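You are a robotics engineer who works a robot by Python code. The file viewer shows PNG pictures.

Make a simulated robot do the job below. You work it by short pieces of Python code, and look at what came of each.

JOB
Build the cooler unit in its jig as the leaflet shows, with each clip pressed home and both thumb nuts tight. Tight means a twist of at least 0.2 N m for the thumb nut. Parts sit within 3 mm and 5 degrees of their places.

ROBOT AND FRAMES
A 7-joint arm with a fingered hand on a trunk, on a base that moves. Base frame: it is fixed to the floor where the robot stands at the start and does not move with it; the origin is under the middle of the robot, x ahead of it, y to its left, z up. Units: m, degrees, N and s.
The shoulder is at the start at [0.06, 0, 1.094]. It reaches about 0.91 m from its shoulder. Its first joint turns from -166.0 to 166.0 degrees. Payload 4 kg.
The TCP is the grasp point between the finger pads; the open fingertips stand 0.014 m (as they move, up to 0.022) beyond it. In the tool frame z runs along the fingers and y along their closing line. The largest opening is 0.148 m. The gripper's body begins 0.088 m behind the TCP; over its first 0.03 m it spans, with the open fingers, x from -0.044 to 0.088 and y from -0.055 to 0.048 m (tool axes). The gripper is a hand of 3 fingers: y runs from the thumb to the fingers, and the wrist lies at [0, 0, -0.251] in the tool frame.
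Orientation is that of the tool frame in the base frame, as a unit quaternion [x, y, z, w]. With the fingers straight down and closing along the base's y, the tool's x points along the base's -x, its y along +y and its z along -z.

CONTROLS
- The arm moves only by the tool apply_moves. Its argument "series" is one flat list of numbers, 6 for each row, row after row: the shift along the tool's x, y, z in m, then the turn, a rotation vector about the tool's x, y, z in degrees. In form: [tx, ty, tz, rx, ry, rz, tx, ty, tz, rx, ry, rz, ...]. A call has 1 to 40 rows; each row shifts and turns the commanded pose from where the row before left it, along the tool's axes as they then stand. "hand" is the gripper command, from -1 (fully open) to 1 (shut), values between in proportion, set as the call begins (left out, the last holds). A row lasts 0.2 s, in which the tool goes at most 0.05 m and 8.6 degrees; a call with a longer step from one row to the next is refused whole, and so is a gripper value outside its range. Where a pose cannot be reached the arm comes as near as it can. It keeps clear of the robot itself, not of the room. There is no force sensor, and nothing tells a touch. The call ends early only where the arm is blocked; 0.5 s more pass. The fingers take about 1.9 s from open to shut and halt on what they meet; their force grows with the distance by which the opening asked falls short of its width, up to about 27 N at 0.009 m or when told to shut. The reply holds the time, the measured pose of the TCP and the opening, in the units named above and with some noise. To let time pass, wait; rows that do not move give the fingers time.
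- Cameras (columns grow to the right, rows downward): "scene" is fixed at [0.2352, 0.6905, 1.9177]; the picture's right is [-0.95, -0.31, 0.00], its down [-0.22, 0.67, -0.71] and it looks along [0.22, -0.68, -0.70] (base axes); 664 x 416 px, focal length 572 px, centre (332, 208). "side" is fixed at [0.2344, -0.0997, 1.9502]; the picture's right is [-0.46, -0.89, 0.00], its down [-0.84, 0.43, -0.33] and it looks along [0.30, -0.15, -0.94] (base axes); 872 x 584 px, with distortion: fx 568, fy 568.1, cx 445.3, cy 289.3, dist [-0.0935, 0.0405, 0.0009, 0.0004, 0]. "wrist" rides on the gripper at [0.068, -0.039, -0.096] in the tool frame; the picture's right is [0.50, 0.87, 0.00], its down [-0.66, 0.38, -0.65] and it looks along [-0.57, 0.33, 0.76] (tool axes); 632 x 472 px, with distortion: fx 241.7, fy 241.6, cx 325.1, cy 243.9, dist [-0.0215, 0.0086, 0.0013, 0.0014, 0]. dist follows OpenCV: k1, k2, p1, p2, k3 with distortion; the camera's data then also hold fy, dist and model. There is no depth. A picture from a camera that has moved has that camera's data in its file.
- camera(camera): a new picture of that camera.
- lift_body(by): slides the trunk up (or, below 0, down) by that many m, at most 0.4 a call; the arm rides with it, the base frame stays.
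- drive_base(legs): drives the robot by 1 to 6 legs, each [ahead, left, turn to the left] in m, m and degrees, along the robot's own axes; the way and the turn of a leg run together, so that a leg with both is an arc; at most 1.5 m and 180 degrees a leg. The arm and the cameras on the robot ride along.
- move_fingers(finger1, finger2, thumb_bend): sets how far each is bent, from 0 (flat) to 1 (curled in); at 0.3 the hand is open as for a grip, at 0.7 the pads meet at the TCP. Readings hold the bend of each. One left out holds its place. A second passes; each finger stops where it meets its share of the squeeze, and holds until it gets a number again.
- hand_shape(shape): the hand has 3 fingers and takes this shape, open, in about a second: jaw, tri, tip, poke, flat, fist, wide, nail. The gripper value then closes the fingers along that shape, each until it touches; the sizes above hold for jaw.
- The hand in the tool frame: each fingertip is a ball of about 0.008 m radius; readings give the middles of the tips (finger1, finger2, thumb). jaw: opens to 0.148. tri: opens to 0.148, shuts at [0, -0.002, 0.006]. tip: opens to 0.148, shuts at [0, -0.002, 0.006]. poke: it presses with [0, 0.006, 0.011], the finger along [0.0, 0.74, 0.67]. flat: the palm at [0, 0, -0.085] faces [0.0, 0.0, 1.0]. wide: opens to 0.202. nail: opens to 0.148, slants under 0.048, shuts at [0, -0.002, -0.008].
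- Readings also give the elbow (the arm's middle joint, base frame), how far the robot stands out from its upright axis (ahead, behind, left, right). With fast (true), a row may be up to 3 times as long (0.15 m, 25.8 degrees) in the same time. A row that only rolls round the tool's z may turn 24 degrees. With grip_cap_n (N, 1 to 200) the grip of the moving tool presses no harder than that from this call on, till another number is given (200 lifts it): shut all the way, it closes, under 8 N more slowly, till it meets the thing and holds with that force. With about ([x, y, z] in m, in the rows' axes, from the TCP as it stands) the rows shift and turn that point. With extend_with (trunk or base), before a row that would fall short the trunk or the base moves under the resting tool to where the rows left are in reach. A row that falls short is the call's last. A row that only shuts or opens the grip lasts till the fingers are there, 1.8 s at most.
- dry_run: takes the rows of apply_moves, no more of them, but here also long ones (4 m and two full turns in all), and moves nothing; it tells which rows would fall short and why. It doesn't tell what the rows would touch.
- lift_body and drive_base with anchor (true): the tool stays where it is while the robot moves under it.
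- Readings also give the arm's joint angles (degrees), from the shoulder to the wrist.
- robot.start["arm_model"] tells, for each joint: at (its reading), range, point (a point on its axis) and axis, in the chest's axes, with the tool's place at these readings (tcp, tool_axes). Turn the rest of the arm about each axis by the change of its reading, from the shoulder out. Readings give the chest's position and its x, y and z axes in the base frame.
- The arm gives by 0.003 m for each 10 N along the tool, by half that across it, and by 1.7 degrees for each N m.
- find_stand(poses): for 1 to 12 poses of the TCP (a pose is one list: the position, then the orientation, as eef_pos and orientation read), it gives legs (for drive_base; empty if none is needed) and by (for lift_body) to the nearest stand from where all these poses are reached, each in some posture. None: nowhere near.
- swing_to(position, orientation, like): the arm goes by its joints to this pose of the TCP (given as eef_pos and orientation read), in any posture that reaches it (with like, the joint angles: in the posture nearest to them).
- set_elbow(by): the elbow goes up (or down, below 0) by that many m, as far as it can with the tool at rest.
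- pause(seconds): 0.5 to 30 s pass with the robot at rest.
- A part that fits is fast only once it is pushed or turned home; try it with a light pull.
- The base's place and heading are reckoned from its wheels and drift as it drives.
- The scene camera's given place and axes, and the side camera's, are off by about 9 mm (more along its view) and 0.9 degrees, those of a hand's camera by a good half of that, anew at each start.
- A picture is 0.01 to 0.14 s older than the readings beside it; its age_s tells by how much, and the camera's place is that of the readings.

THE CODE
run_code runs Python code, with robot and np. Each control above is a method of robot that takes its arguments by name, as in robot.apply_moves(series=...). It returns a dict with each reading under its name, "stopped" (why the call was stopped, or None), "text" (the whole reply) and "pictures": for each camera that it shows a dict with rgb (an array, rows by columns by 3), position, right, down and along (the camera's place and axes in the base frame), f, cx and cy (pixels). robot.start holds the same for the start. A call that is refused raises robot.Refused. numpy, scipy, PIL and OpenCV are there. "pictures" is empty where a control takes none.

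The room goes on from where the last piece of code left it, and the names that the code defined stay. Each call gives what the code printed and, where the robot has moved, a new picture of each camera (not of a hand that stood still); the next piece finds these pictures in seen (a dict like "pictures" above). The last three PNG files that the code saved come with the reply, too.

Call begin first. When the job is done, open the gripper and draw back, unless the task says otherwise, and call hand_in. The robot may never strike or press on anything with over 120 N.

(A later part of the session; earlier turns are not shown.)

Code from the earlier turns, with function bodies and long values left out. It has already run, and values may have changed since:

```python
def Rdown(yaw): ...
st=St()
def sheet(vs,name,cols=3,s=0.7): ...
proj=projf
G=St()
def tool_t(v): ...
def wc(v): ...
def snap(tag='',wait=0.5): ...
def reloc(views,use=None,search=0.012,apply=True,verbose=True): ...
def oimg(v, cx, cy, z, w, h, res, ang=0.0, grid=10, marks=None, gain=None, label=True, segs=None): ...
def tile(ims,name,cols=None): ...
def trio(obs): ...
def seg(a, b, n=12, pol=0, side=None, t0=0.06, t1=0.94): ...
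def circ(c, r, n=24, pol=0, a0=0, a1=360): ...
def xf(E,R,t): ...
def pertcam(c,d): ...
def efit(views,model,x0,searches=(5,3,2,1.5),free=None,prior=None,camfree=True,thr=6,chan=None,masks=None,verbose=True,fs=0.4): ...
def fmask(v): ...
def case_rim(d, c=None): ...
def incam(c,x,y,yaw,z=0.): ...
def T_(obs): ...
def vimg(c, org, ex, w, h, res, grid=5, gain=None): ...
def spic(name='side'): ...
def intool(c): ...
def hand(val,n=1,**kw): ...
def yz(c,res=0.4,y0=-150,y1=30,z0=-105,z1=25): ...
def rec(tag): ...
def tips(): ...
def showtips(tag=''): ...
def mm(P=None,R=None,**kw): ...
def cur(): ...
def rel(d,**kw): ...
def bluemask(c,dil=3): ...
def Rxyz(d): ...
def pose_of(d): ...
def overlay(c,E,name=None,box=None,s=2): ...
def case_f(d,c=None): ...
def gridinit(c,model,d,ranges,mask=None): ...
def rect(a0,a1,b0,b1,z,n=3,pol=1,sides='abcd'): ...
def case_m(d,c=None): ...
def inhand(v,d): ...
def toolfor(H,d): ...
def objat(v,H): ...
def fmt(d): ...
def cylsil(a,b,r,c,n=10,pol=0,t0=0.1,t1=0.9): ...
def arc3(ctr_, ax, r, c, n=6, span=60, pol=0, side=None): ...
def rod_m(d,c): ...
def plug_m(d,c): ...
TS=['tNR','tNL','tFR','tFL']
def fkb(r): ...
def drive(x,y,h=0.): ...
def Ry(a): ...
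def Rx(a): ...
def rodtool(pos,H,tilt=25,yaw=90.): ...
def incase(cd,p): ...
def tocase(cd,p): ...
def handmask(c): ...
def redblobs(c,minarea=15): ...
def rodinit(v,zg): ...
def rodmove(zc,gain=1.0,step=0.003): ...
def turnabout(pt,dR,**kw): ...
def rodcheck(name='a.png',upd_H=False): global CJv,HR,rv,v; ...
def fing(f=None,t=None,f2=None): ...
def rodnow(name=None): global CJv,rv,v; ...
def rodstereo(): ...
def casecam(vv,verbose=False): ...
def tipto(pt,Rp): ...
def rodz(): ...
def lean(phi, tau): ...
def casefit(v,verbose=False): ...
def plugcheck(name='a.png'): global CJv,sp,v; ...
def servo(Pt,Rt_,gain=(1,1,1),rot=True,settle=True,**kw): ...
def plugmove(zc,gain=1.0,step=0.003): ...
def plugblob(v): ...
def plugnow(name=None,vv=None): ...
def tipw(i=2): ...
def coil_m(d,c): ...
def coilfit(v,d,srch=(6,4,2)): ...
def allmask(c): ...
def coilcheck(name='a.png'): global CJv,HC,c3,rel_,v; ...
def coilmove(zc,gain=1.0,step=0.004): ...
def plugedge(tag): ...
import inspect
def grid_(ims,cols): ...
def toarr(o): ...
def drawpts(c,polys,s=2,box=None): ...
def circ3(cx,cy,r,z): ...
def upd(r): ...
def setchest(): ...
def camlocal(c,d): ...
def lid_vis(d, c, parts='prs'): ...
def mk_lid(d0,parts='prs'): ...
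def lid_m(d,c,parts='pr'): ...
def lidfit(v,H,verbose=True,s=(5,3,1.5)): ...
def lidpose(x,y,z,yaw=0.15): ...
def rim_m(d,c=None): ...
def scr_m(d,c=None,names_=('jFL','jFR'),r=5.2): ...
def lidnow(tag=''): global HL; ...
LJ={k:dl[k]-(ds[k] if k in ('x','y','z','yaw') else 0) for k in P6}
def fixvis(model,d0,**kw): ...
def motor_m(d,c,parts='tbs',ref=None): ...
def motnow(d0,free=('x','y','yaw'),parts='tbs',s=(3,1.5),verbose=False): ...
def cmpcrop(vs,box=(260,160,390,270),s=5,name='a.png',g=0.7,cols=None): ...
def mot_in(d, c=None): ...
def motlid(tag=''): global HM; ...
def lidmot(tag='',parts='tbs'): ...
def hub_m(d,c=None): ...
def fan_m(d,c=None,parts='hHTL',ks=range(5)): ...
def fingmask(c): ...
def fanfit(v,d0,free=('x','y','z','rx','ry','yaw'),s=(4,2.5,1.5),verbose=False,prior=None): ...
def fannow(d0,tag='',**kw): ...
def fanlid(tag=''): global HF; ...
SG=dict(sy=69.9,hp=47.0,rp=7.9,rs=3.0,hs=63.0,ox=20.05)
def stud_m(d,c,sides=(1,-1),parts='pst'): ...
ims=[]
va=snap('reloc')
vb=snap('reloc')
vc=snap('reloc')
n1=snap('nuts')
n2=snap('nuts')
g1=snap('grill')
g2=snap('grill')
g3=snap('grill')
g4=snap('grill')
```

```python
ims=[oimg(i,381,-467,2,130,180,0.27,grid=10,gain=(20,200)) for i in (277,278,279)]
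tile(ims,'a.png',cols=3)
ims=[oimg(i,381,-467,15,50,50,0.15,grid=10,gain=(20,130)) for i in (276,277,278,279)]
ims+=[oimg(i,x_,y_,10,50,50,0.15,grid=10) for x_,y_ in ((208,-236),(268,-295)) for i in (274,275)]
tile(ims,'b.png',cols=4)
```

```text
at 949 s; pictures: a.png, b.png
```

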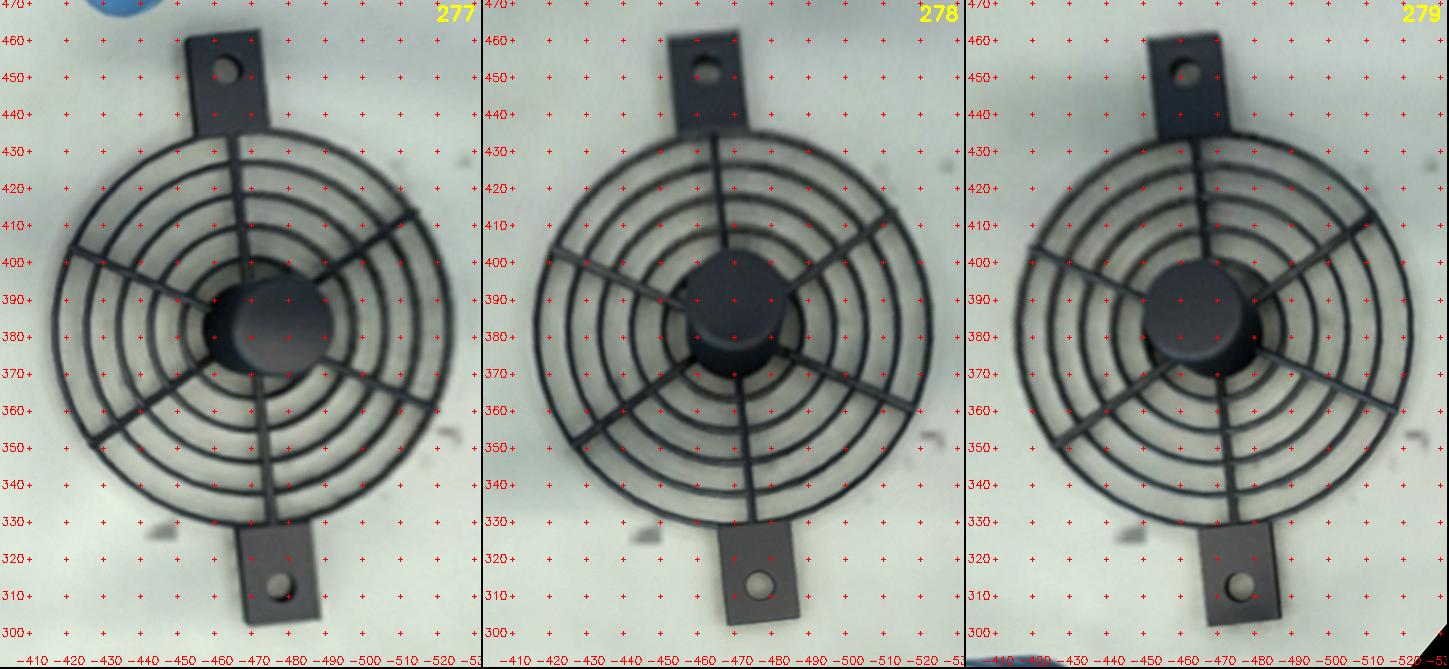

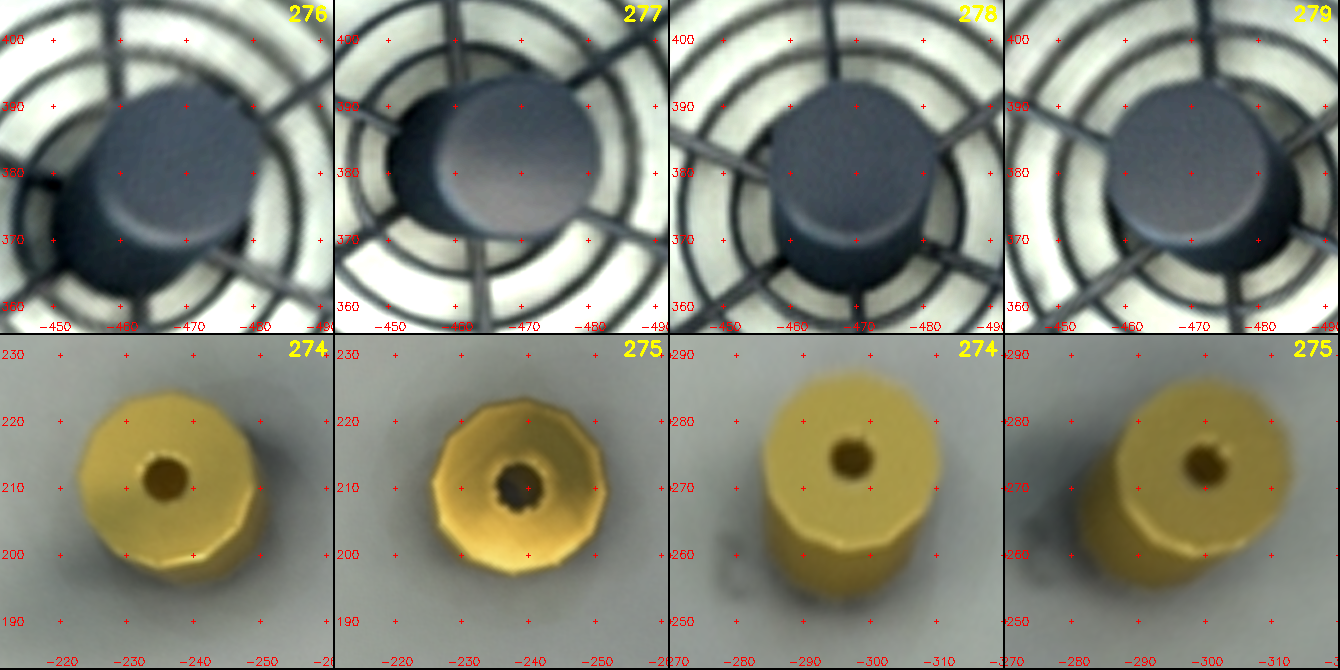

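```python
GG=dict(rk=12.0,zk=16.0,ze=2.5,we=10.0,le=80.0,xh=70.0,rh=4.0,R1=53.0,dR=8.5,zr=1.3,wr=1.1)
def grill_m(d,c,parts='kehr',ref=None,rings=(0,1,2)):
    g=dict(GG); g.update({k:d[k] for k in d if k in GG}); E=[]
    C_=camlocal(c,ref or d)['position']*1000
    if 'k' in parts:
        a0=np.degrees(np.arctan2(-C_[1],-C_[0]))
        E.append(circ([0,0,g['zk']],g['rk'],n=16,pol=-1,a0=a0-85,a1=a0+85))
        E.append(cylsil([0,0,5],[0,0,g['zk']],g['rk'],camlocal(c,d),n=4))
    for s in (1,-1):
        if 'e' in parts:
            for t_ in (1,-1):
                z_=0 if C_[1]*t_>10 else g['ze']
                E.append(seg([s*57,t_*g['we'],z_],[s*79,t_*g['we'],z_],n=8,side=[0,t_,0],pol=1))
            z_=0 if C_[0]*s>80 else g['ze']
            E.append(seg([s*g['le'],-9,z_],[s*g['le'],9,z_],n=7,side=[s,0,0],pol=1))
        if 'h' in parts:
            hc=np.array([s*g['xh'],0]); a0=np.degrees(np.arctan2(C_[1]-0,C_[0]-s*70))
            E.append(circ([*hc,g['ze']],g['rh'],n=6,pol=1,a0=a0-60,a1=a0+60))
            E.append(circ([*hc,0],g['rh'],n=6,pol=1,a0=a0+120,a1=a0+240))
    if 'r' in parts:
        for k in rings:
            r_=g['R1']-k*g['dR']
            for a in range(6):
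                E.append(circ([0,0,g['zr']],r_+g['wr'],n=4,pol=-1,a0=a*60+14,a1=a*60+46))
                E.append(circ([0,0,g['zr']],r_-g['wr'],n=4,pol=1,a0=a*60+14,a1=a*60+46))
    return xf(np.vstack(E),*pose_of(d))
GR=dict(x=382.2,y=-469.9,z=0,rx=0,ry=0,yaw=5.9)
d1=dict(GR); d1.update(GG)
dd_=efit([276,277,278,279],lambda d,c:grill_m(d,c,ref=GR),d1,searches=(2,1.5,1.2),free=['x','y','yaw']+list(GG))
ims=[]
for i in (277,278):
    c=wc(i); u=np.array(proj(c,np.array([0.382,-0.47,0.0]))).ravel().astype(int)
    ims.append(overlay(i,grill_m(dd_,c),box=(u[0]-120,u[1]-140,u[0]+130,u[1]+100),s=2.8))
tile(ims,'a.png',cols=2)
def nut_m(d,c,ref=None,parts='th'):
    C_=camlocal(c,ref or d)['position']*1000; E=[]
    zt=d.get('zt',NG['zt']); r=d.get('r',NG['r'])
    a0=np.degrees(np.arctan2(-C_[1],-C_[0]))
    if 't' in parts:
        E.append(circ([0,0,zt],r,n=16,pol=0,a0=a0-80,a1=a0+80))
        E.append(circ([0,0,0.3],r,n=14,pol=0,a0=a0+115,a1=a0+245))
    if 'h' in parts: E.append(circ([0,0,zt],d.get('rh',NG['rh']),n=14,pol=-1))
    return xf(np.vstack(E),*pose_of(d))
NG=dict(zt=12.0,r=12.5,rh=3.3)
NUTS=[]
for x_,y_ in ((210.5,-237.5),(272,-297)):
    d1=dict(x=x_,y=y_,z=0,rx=0,ry=0,yaw=0,**NG)
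    NUTS.append(efit([274,275,185],lambda d,c:nut_m(d,c,ref=d1),d1,searches=(4,2,1.5),free=['x','y','zt','r','rh']))
```

```text
{'x': (382.29, 0.29), 'y': (-469.58, 0.27), 'yaw': (5.96, 0.05), 'rk': (12.7, 0.09), 'zk': (13.17, 0.23), 'ze': (1.98, 0.2), 'we': (9.91, 0.06), 'le': (79.89, 0.16), 'xh': (69.9, 0.14), 'rh': (3.63, 0.06), 'R1': (53.31, 0.1), 'dR': (8.6, 0.03), 'zr': (0.94, 0.15), 'wr': (1.05, 0.02)} [(276, 226, 0.14), (277, 230, 0.15), (278, 229, 0.16), (279, 231, 0.16)]
{'x': (209.48, 0.35), 'y': (-237.57, 0.33), 'zt': (15.9, 0.96), 'r': (12.11, 0.12), 'rh': (3.36, 0.06)} [(274, 33, 0.42), (275, 35, 0.29), (185, 44, 0.35)]
{'x': (272.46, 0.39), 'y': (-297.81, 0.35), 'zt': (11.37, 0.32), 'r': (12.75, 0.11), 'rh': (3.07, 0.07)} [(274, 44, 0.14), (275, 40, 0.11), (185, 38, 0.14)]
at 949 s; pictures: a.png
```

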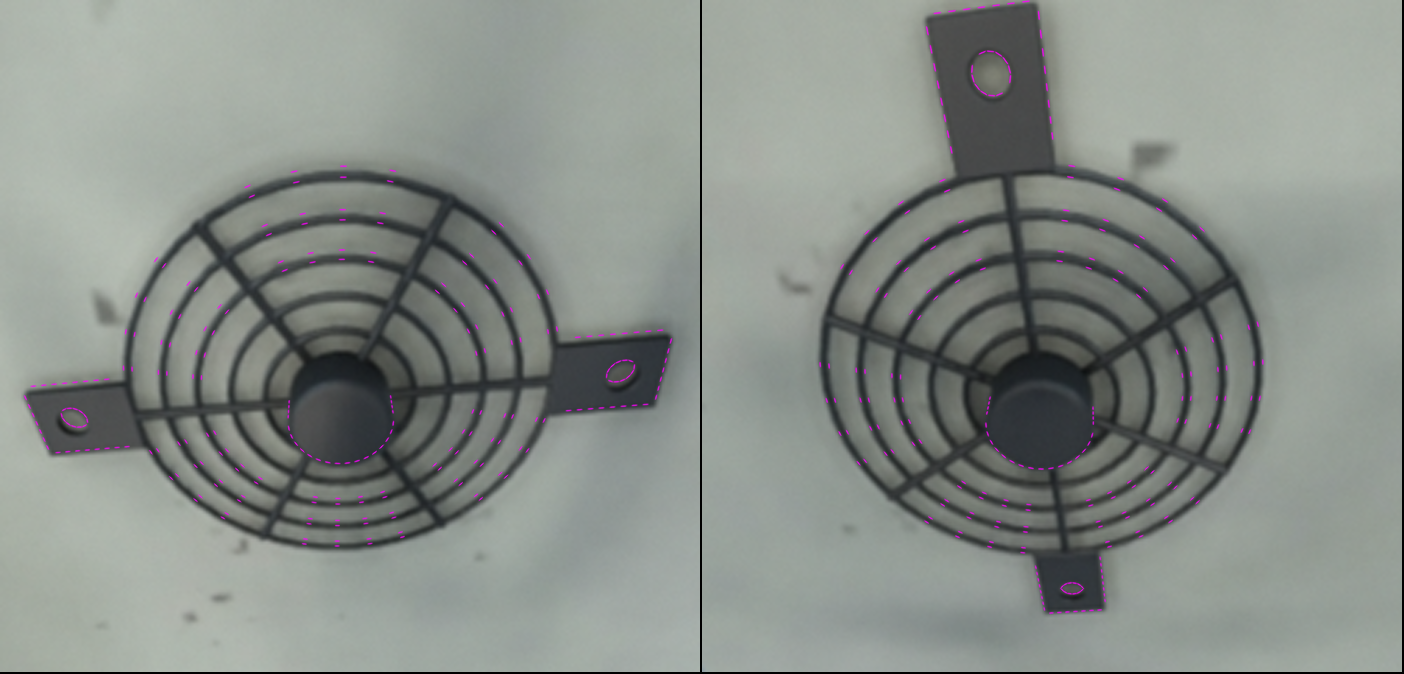

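```python
GG.update({k:dd_[k] for k in GG}); GR.update(x=382.3,y=-469.6,yaw=5.96)
Rg=Rdown(-49)
hand(0.5,n=2); showtips()
mm([382.3,-469.6,45],Rg); mm([382.3,-469.6,23],Rg,step=0.008)
def grillfit(v,d0,free=('x','y','z','rx','ry','yaw'),s=(4,2,1.3),verbose=False,prior=None,parts='ehr'):
    return efit([v['id']],lambda d,c:grill_m(d,c,parts,ref=d0,rings=(0,1,2,3)),dict(d0),searches=s,free=list(free),camfree=False,verbose=verbose,prior=prior)
def grillnow(d0,tag='',**kw):
    v=snap(tag); d=grillfit(v,d0,**kw); p,R=tool_t(v); H=inhand(v,d)
    print('grill',fmt(d),'tcp',(p*1000).round(1),'inhand',H[1].round(2)); return v,d,H
v,d,H=grillnow(GR,verbose=True)
overlay(v['id'],grill_m(d,wc(v)),'a.png',box=(170,40,480,340),s=4)
```

```text
w 0.0356 r [21.8 21.3 25.1] tips [[18.9, 10.9, 4.5], [-18.4, 10.7, 4.9], [0.0, -25.1, 5.0]]
 t 954.6 pos [ 383.2 -468.9   44.7] err [ 0.9  0.7 -0.3] rot [-0.02  0.05  0.08] w 0.0368 q [16.0, 68.7, -5.2, 48.6, 5.4, 62.9, -61.9] chest 1.1417
 t 955.7 pos [ 383.3 -470.7   22.9] err [ 1.  -1.1 -0.1] rot [ 0.03 -0.03  0.13] w 0.0368 q [16.3, 71.2, -5.0, 47.4, 5.4, 61.5, -62.1] chest 1.1417
{'x': (381.78, 0.05), 'y': (-470.21, 0.05), 'z': (0.13, 0.11), 'rx': (0.03, 0.19), 'ry': (0.01, 0.12), 'yaw': (5.96, 0.06)} [(280, 204, 0.18)]
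grill {'x': 381.78, 'y': -470.21, 'z': 0.13, 'rx': 0.03, 'ry': 0.01, 'yaw': 5.96} tcp [ 382.7 -470.9   22.6] inhand [ 1.12 -0.23 22.5 ]
at 956 s; pictures: scene, wrist, side, a.png
```

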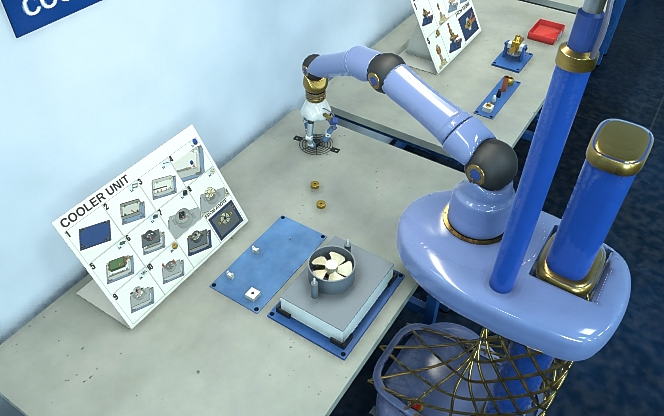

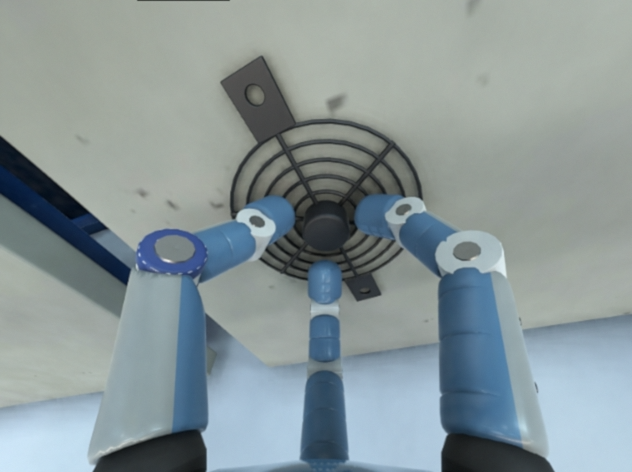

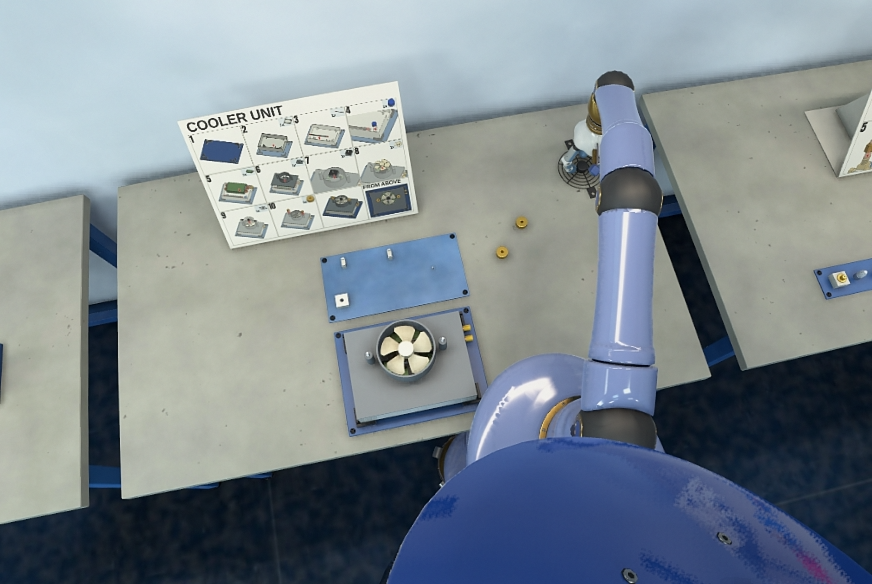

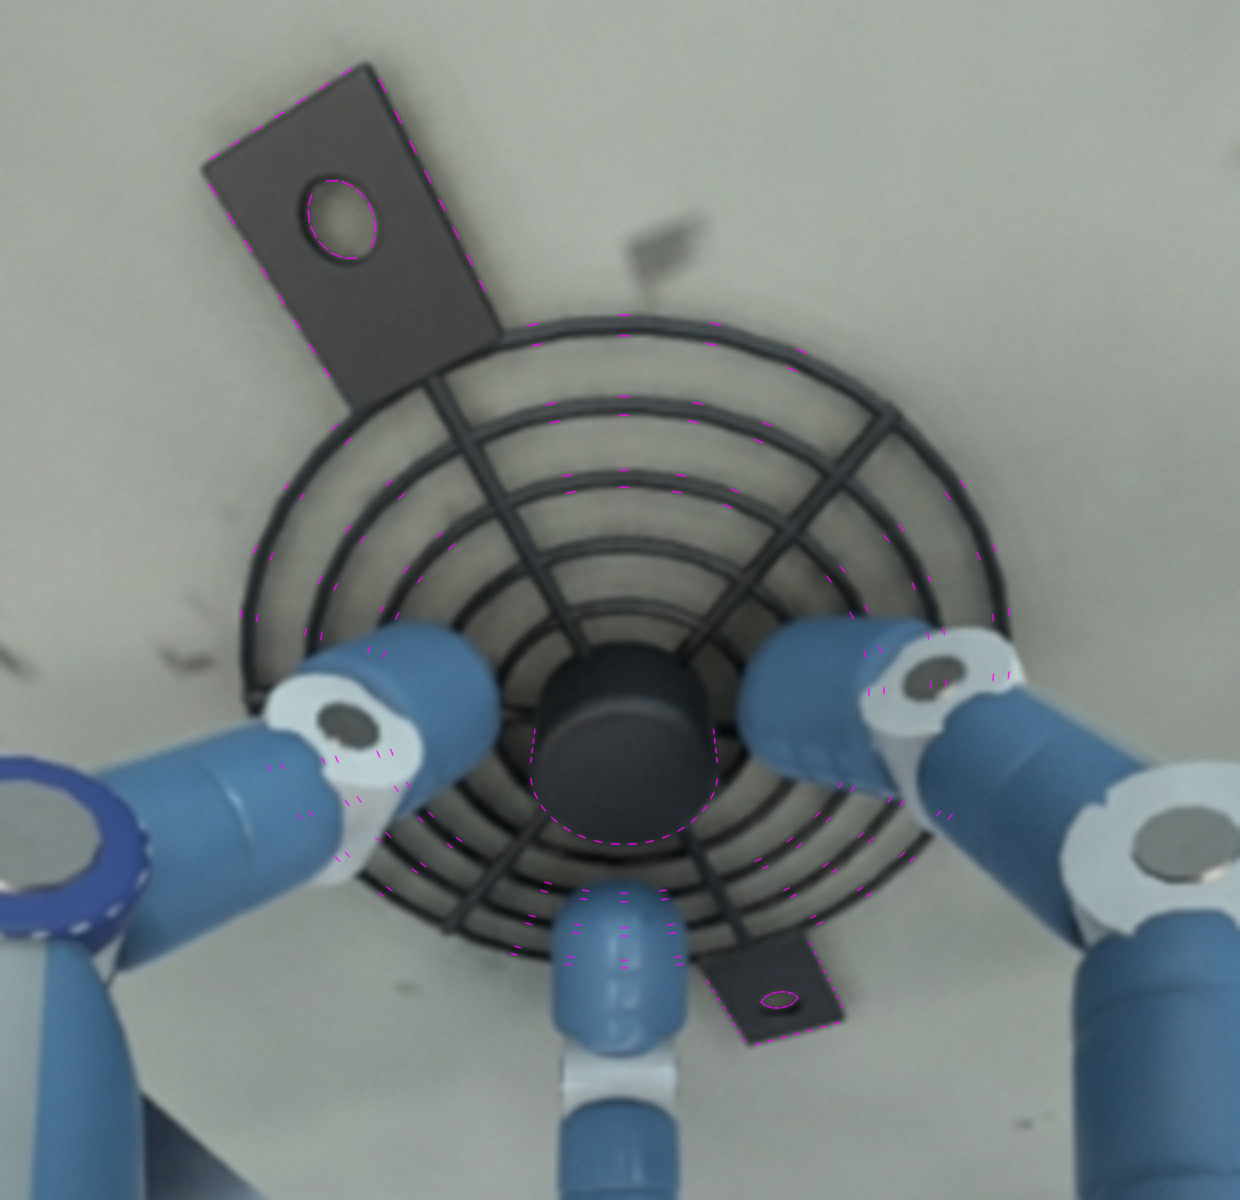

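```python
rel([-0.8,0.6,-4.5],step=0.0015); v,d,H=grillnow(GR)
rel([0,0,-1.5],step=0.0015); v,d,H=grillnow(GR)
rel([0,0,-1.0],step=0.0015); v,d,H=grillnow(GR); showtips()
```

```text
t 957.3 pos [ 383.1 -469.6   18.6] err [ 1.6 -0.6  0.1] rot [0.   0.05 0.11] w 0.0368 q [16.2, 71.5, -5.0, 47.7, 5.4, 61.0, -62.0] chest 1.1417
grill {'x': 382.15, 'y': -470.31, 'z': 0.0, 'rx': -0.04, 'ry': -0.01, 'yaw': 5.99} tcp [ 382.7 -469.9   18.6] inhand [ 0.08 -0.64 18.64]
 t 958.3 pos [ 383.5 -469.1   18.1] err [ 2.  -0.1  1.1] rot [0.07 0.03 0.15] w 0.0371 q [16.2, 71.6, -4.9, 47.5, 5.4, 61.1, -62.0] chest 1.1418
grill {'x': 381.95, 'y': -470.43, 'z': -0.56, 'rx': -0.02, 'ry': 0.01, 'yaw': 5.95} tcp [ 382.6 -470.    17.1] inhand [ 0.02 -0.78 17.64]
 t 959.3 pos [ 383.4 -469.2   17.4] err [ 1.9 -0.2  1.4] rot [0.06 0.02 0.15] w 0.0373 q [16.2, 71.7, -4.9, 47.5, 5.4, 61.0, -62.0] chest 1.1418
grill {'x': 382.81, 'y': -470.02, 'z': -0.1, 'rx': -0.03, 'ry': -0.09, 'yaw': 5.99} tcp [ 383.4 -469.6   17.4] inhand [ 0.02 -0.74 17.52]
 w 0.0378 r [26.5 25.9 26.6] tips [[23.2, 12.8, 6.1], [-22.7, 12.5, 6.1], [-0.1, -26.6, 6.2]]
at 960 s; pictures: scene, wrist, side
```

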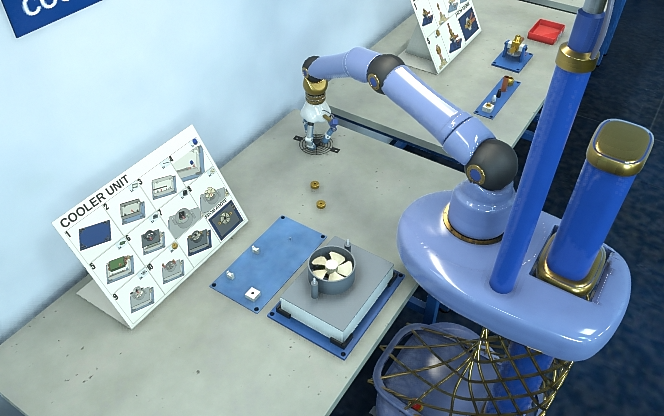

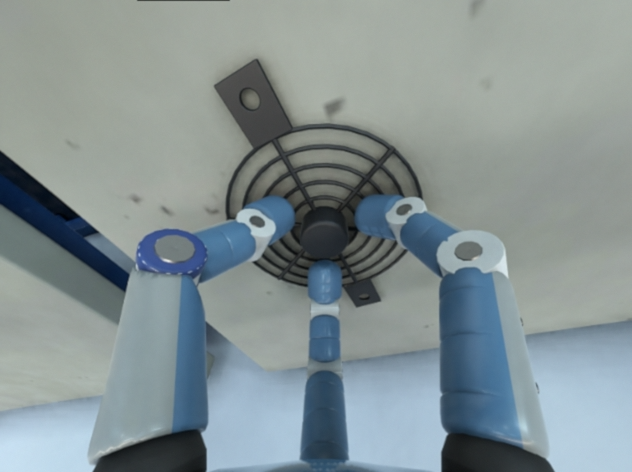

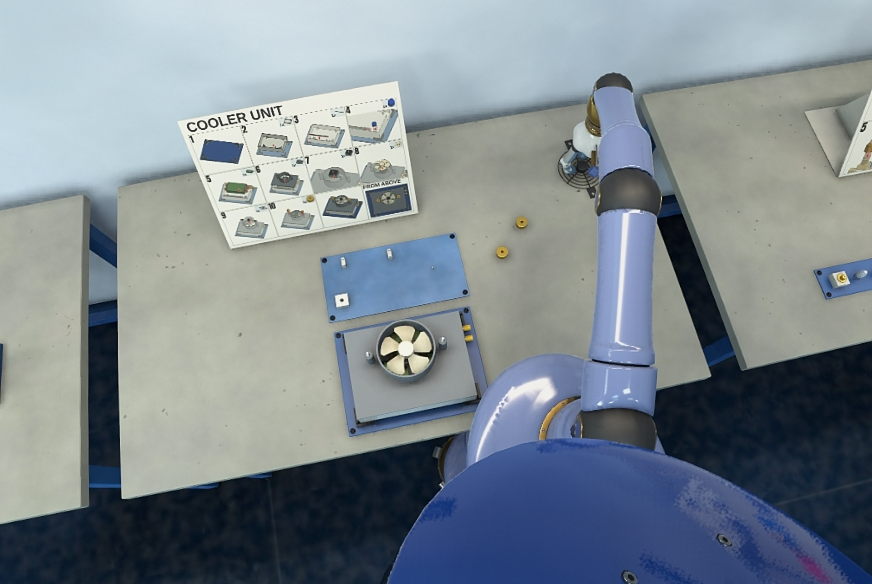

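```python
rel([-0.3,-0.3,1.9],step=0.001)
hand(1.0,n=2,grip_cap_n=7); showtips()
v,d,H=grillnow(GR)
rel([0,0,6],step=0.002); showtips()
v,d,H=grillnow(objat(snap(),H),s=(6,4,2,1.3))
v,d,HG=grillnow(objat(v,H))
overlay(v['id'],grill_m(d,wc(v)),'a.png',box=(170,40,480,340),s=4)
```

```text
t 960.5 pos [ 382.1 -469.2   18.7] err [0.9 0.1 0.8] rot [ 0.03 -0.07  0.16] w 0.0363 q [16.2, 71.1, -4.9, 48.5, 5.4, 60.5, -62.1] chest 1.1416
 w 0.0208 r [18.7 18.8 19.1] tips [[16.6, 8.6, 6.3], [-15.9, 10.1, 6.4], [0.2, -19.1, 6.2]]
grill {'x': 382.25, 'y': -469.34, 'z': -0.15, 'rx': -0.15, 'ry': 0.01, 'yaw': 6.06} tcp [ 381.8 -469.    17.5] inhand [-0.55  0.14 17.68]
 t 963.5 pos [ 382.3 -469.3   24.2] err [ 1.1 -0.   0.3] rot [0.03 0.05 0.14] w 0.0217 q [16.2, 70.7, -4.9, 48.3, 5.3, 61.2, -62.0] chest 1.1417
 w 0.0217 r [18.7 18.8 19.1] tips [[16.6, 8.6, 6.3], [-15.9, 10.1, 6.4], [0.2, -19.1, 6.2]]
grill {'x': 382.32, 'y': -469.87, 'z': 6.42, 'rx': -0.05, 'ry': 0.48, 'yaw': 6.9} tcp [ 382.  -469.6   24.1] inhand [-0.43  0.01 17.64]
grill {'x': 382.34, 'y': -469.87, 'z': 6.5, 'rx': 1.2, 'ry': 0.15, 'yaw': 5.99} tcp [ 382.  -469.6   24.1] inhand [-0.45  0.02 17.56]
at 965 s; pictures: scene, wrist, side, a.png
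```

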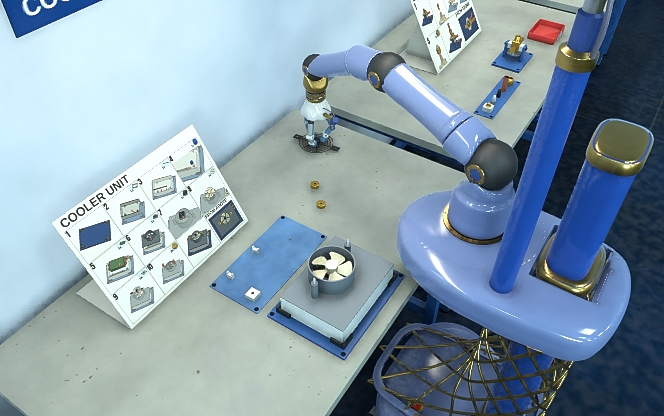

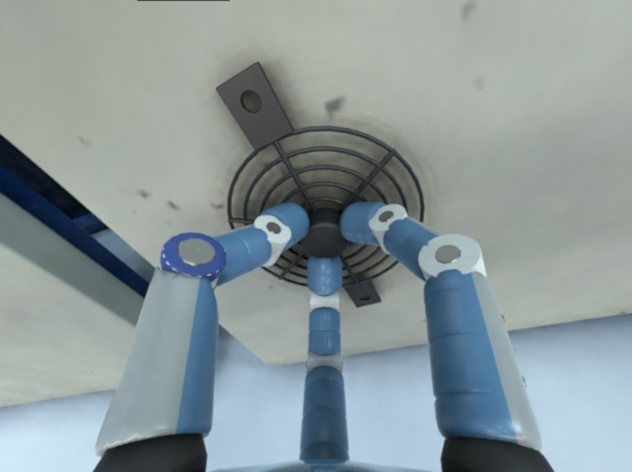

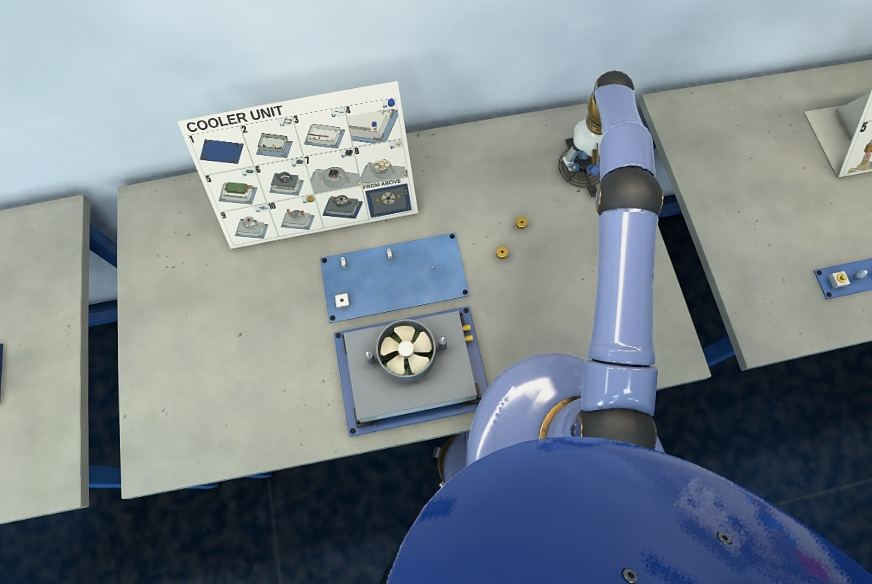

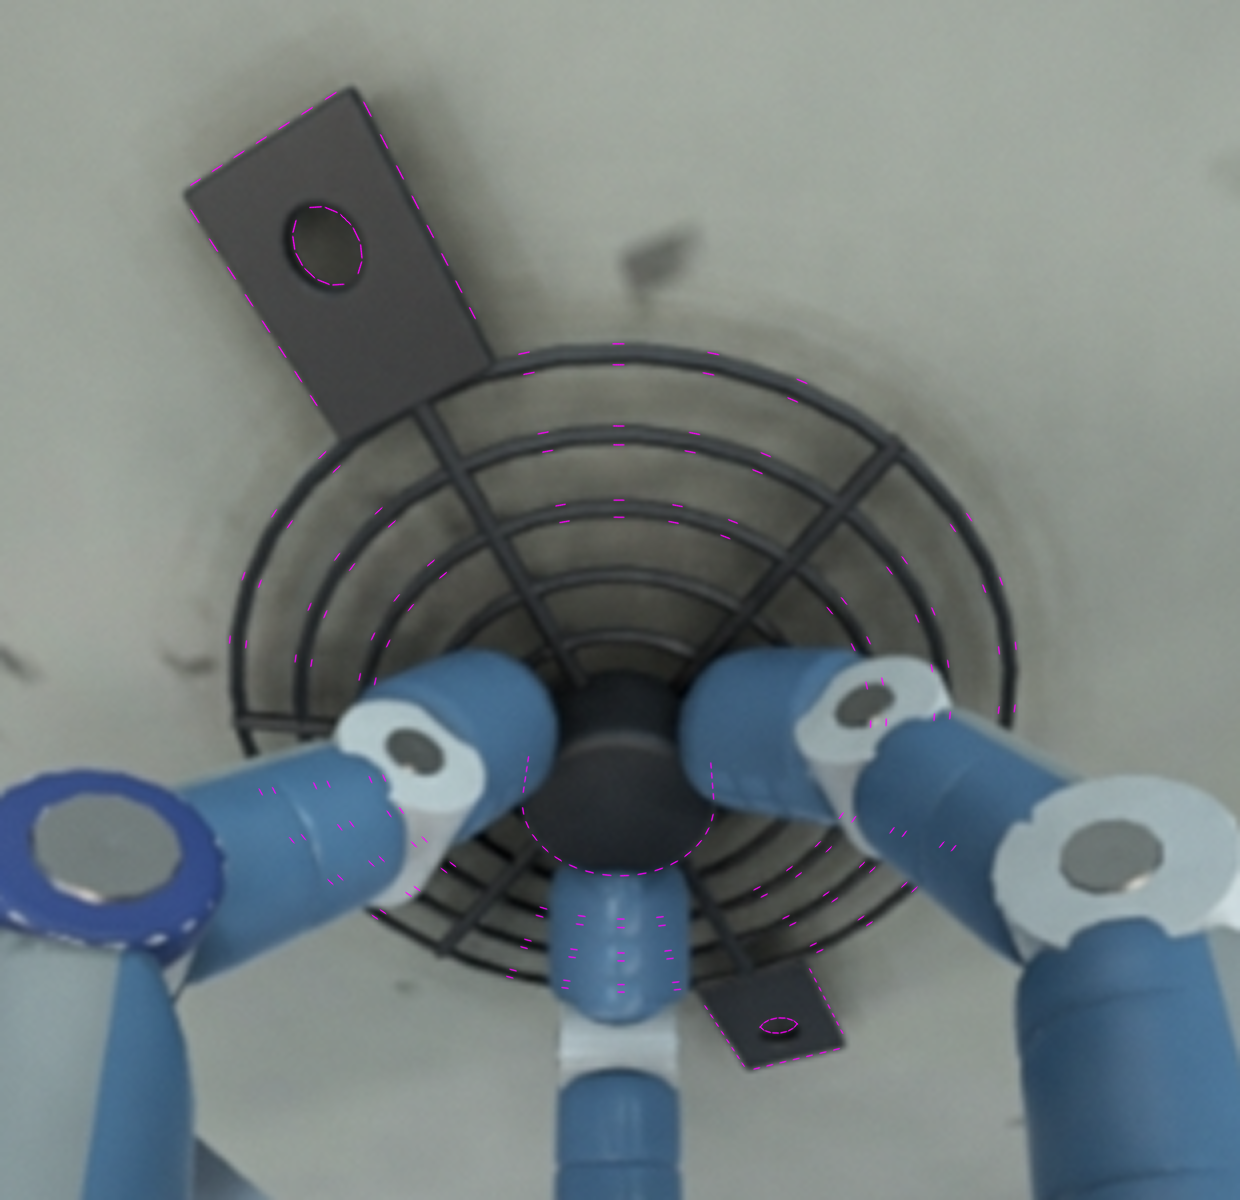

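```python
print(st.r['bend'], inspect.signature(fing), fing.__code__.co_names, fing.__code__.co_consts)
upd(robot.move_fingers(finger1=0.70,finger2=0.70,thumb_bend=0.70)); showtips(); print(st.r['bend'])
for i in range(5):
    v,d,HG=grillnow(objat(v,HG),s=(6,4,2,1.3))
showtips()
```

```text
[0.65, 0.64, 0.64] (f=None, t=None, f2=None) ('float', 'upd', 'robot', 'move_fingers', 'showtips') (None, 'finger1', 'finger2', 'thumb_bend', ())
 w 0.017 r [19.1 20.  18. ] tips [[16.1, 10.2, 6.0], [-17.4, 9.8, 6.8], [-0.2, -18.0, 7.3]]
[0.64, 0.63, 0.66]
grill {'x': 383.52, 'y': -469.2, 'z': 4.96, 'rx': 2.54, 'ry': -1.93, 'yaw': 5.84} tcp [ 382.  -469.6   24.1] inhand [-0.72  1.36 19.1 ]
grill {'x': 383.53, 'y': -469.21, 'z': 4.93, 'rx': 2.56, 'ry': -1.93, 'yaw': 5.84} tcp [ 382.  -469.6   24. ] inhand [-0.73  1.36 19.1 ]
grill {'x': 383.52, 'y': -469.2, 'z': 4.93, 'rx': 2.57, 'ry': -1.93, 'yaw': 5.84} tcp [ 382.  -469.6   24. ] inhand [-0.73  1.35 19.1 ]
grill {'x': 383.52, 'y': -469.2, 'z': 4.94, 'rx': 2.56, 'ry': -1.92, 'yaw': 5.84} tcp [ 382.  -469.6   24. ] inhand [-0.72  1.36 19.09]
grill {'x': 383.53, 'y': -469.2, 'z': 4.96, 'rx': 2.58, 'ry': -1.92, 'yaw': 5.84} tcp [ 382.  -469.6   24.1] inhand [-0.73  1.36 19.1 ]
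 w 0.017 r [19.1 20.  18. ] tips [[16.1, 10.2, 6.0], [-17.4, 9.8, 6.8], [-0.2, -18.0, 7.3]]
at 968 s; pictures: scene, wrist, side
```

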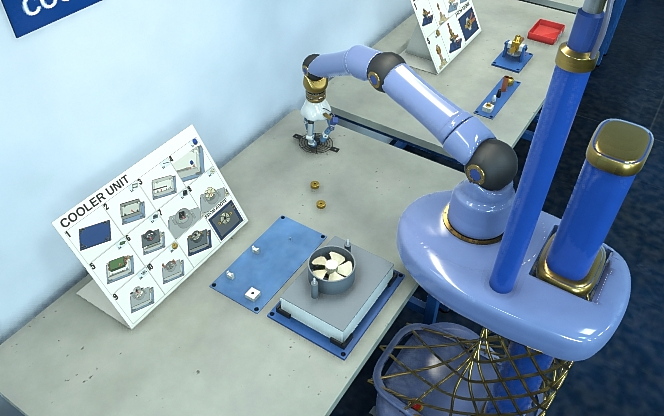

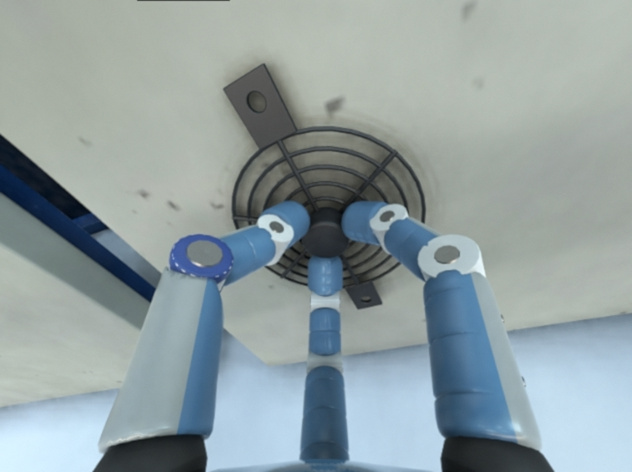

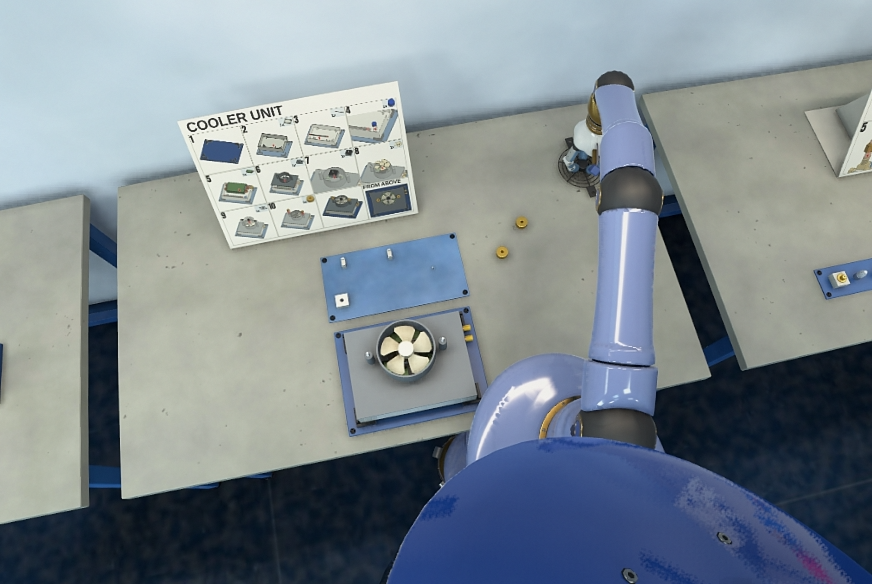

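```python
rel([0,0,40],step=0.012)
mm([300,-380,150],Rdown(-70),step=0.025)
mm([170,-260,175],Rdown(-145),step=0.025)
v=snap(); v,d,HG=grillnow(objat(v,HG),s=(6,4,2,1.3))
drive(-0.39,-0.27,0.0)
drive(-0.39,-0.15,0.0)
v=snap(); v,d,HG=grillnow(objat(v,HG),s=(6,4,2,1.3)); showtips()
```

```text
t 969.7 pos [ 381.9 -469.5   63.8] err [ 0.7 -0.2 -0.1] rot [0.03 0.06 0.18] w 0.017 q [16.2, 66.6, -4.9, 49.3, 5.0, 64.3, -62.0] chest 1.1417
 t 971.4 pos [ 302.4 -380.3  151.9] err [ 2.4 -0.3  1.9] rot [-0.3  -0.13 -0.  ] w 0.0166 q [3.2, 40.0, -12.6, 85.6, 9.5, 55.2, -38.8] chest 1.1415
 t 974.4 pos [ 170.  -261.8  174.5] err [ 0.  -1.8 -0.5] rot [0.05 0.42 0.01] w 0.017 q [-27.6, 19.7, -30.3, 118.5, 13.8, 45.6, 43.5] chest 1.1415
grill {'x': 170.25, 'y': -263.15, 'z': 154.93, 'rx': 2.41, 'ry': -1.97, 'yaw': -89.97} tcp [ 170.2 -261.5  174.2] inhand [-0.83  1.49 19.24]
drive [[-0.11365615107959892, -0.001782268027559743, 0.0]] -> [-0.3851 -0.27   -0.0636] None
 t 977.8 pos [  59.  -261.2  175.3] err [0. 0. 0.] rot [0. 0. 0.] w 0.017 q [-27.8, 19.4, -30.3, 118.8, 13.7, 44.9, 43.6] chest 1.1406
drive [[-0.004999528569311569, 0.12000982402954018, 0.0]] -> [-0.3915 -0.1459 -0.5636] None
 t 980.3 pos [  55.1 -142.1  174.9] err [0. 0. 0.] rot [0. 0. 0.] w 0.017 q [-27.8, 19.4, -30.3, 118.8, 13.7, 44.9, 43.6] chest 1.1406
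grill {'x': 54.76, 'y': -143.34, 'z': 155.49, 'rx': 3.0, 'ry': -2.0, 'yaw': -89.92} tcp [  54.5 -141.7  174.5] inhand [-0.74  1.43 19.06]
 w 0.017 r [19.1 20.  18. ] tips [[16.1, 10.2, 6.0], [-17.4, 9.8, 6.8], [-0.2, -18.0, 7.3]]
at 981 s; pictures: scene, wrist, side
```

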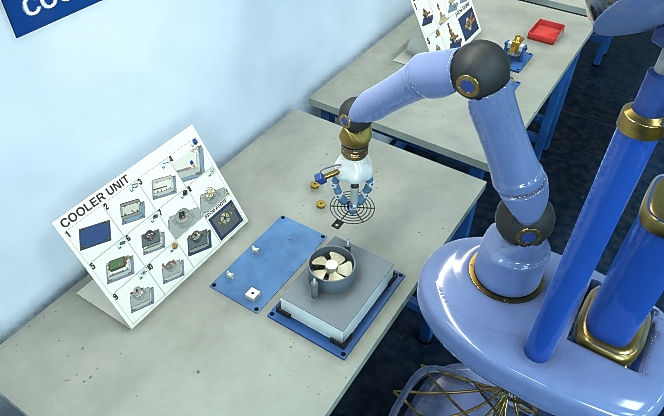

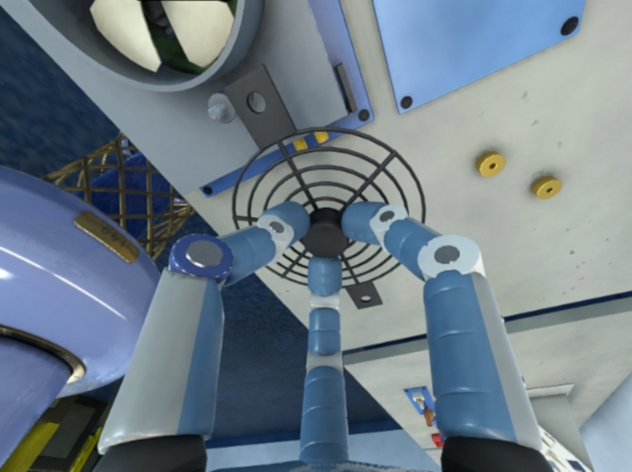

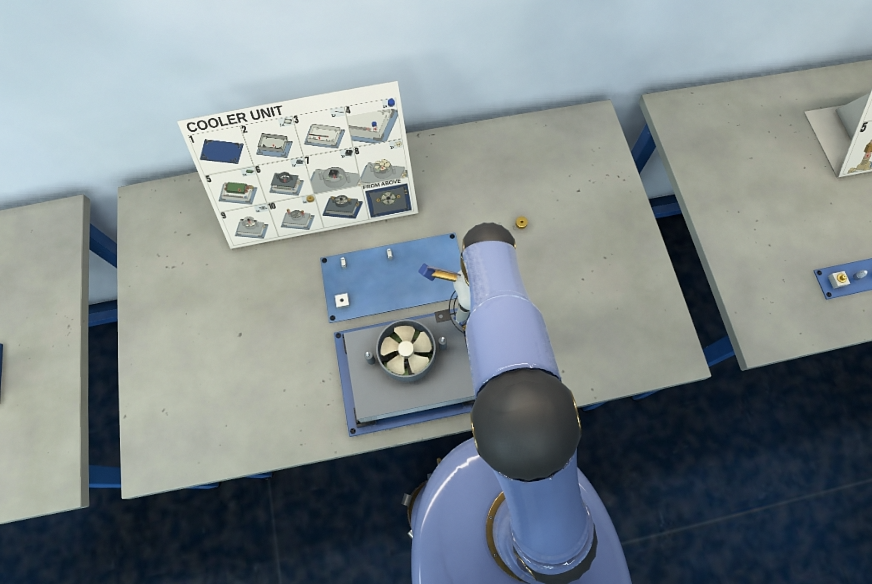

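```python
reloc([v],use=['jFR','jNR','tNR','tFR']); print(G.yaw,G.t)
G.t[2]=0.8205
LJ.update(x=0.1,y=1.3,z=63.25,rx=0,ry=0,yaw=-0.1)
def gpose(x,y,z,yaw=-90.1): return dict(x=x,y=y,z=z,rx=0,ry=0,yaw=yaw)
P_,R_=toolfor(HG,gpose(20.1,1.3,134.5))
mm(P_+[0,0,20],R_,step=0.025); mm(P_,R_,step=0.008)
v=snap('grill hover')
d=grillfit(v,objat(v,HG),verbose=True)
def unit_m(d,c,ref,parts='pP'):
    E=[]
    if 'p' in parts: E.append(lid_m(d,c,'p')[lid_vis(ref,c,'p')])
    if 'r' in parts: E.append(lid_m(d,c,'r'))
    if 'P' in parts: E.append(stud_m(d,c,parts='p'))
    if 's' in parts: E.append(stud_m(d,c,parts='st'))
    return np.vstack(E)
dl=efit([v['id']],lambda d,c:unit_m(d,c,LJ,'pr'),dict(LJ),searches=(5,3,1.5),camfree=False,prior=dict(rx=0.15,ry=0.15))
overlay(v['id'],np.vstack([grill_m(d,wc(v),'eh'),unit_m(dl,wc(v),LJ,'prPs')]),'a.png',box=(130,0,530,340),s=3.4)
```

```text
reloc [ 1.45 -1.46  0.55] -0.238 [(296, 'jFR', 78, [0.1, -0.1]), (296, 'tNR', 109, [-0.0, 0.1]), (296, 'tFR', 101, [-0.1, -0.0])]
-16.97475735831109 [ 0.469 -0.147  0.821]
 t 983.0 pos [ 21.1   2.4 174. ] err [0.3 0.1 0.4] rot [-0.33  0.09  0.21] w 0.017 q [-42.8, 19.9, -24.4, 117.1, 14.3, 47.8, 64.3] chest 1.1406
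 t 984.1 pos [ 21.7   1.  153.2] err [ 0.8 -1.2 -0.4] rot [-0.2   0.08  0.23] w 0.017 q [-41.5, 22.3, -23.3, 118.2, 16.2, 44.5, 62.3] chest 1.1406
{'x': (20.58, 0.06), 'y': (0.16, 0.05), 'z': (133.84, 0.12), 'rx': (0.02, 0.23), 'ry': (-0.25, 0.12), 'yaw': (-89.77, 0.07)} [(297, 172, 0.2)]
{'x': (-0.43, 0.08), 'y': (1.03, 0.09), 'z': (64.68, 0.18), 'rx': (-0.03, 0.08), 'ry': (0.25, 0.09), 'yaw': (0.41, 0.08)} [(297, 126, 0.51)]
at 985 s; pictures: scene, wrist, side, a.png
```

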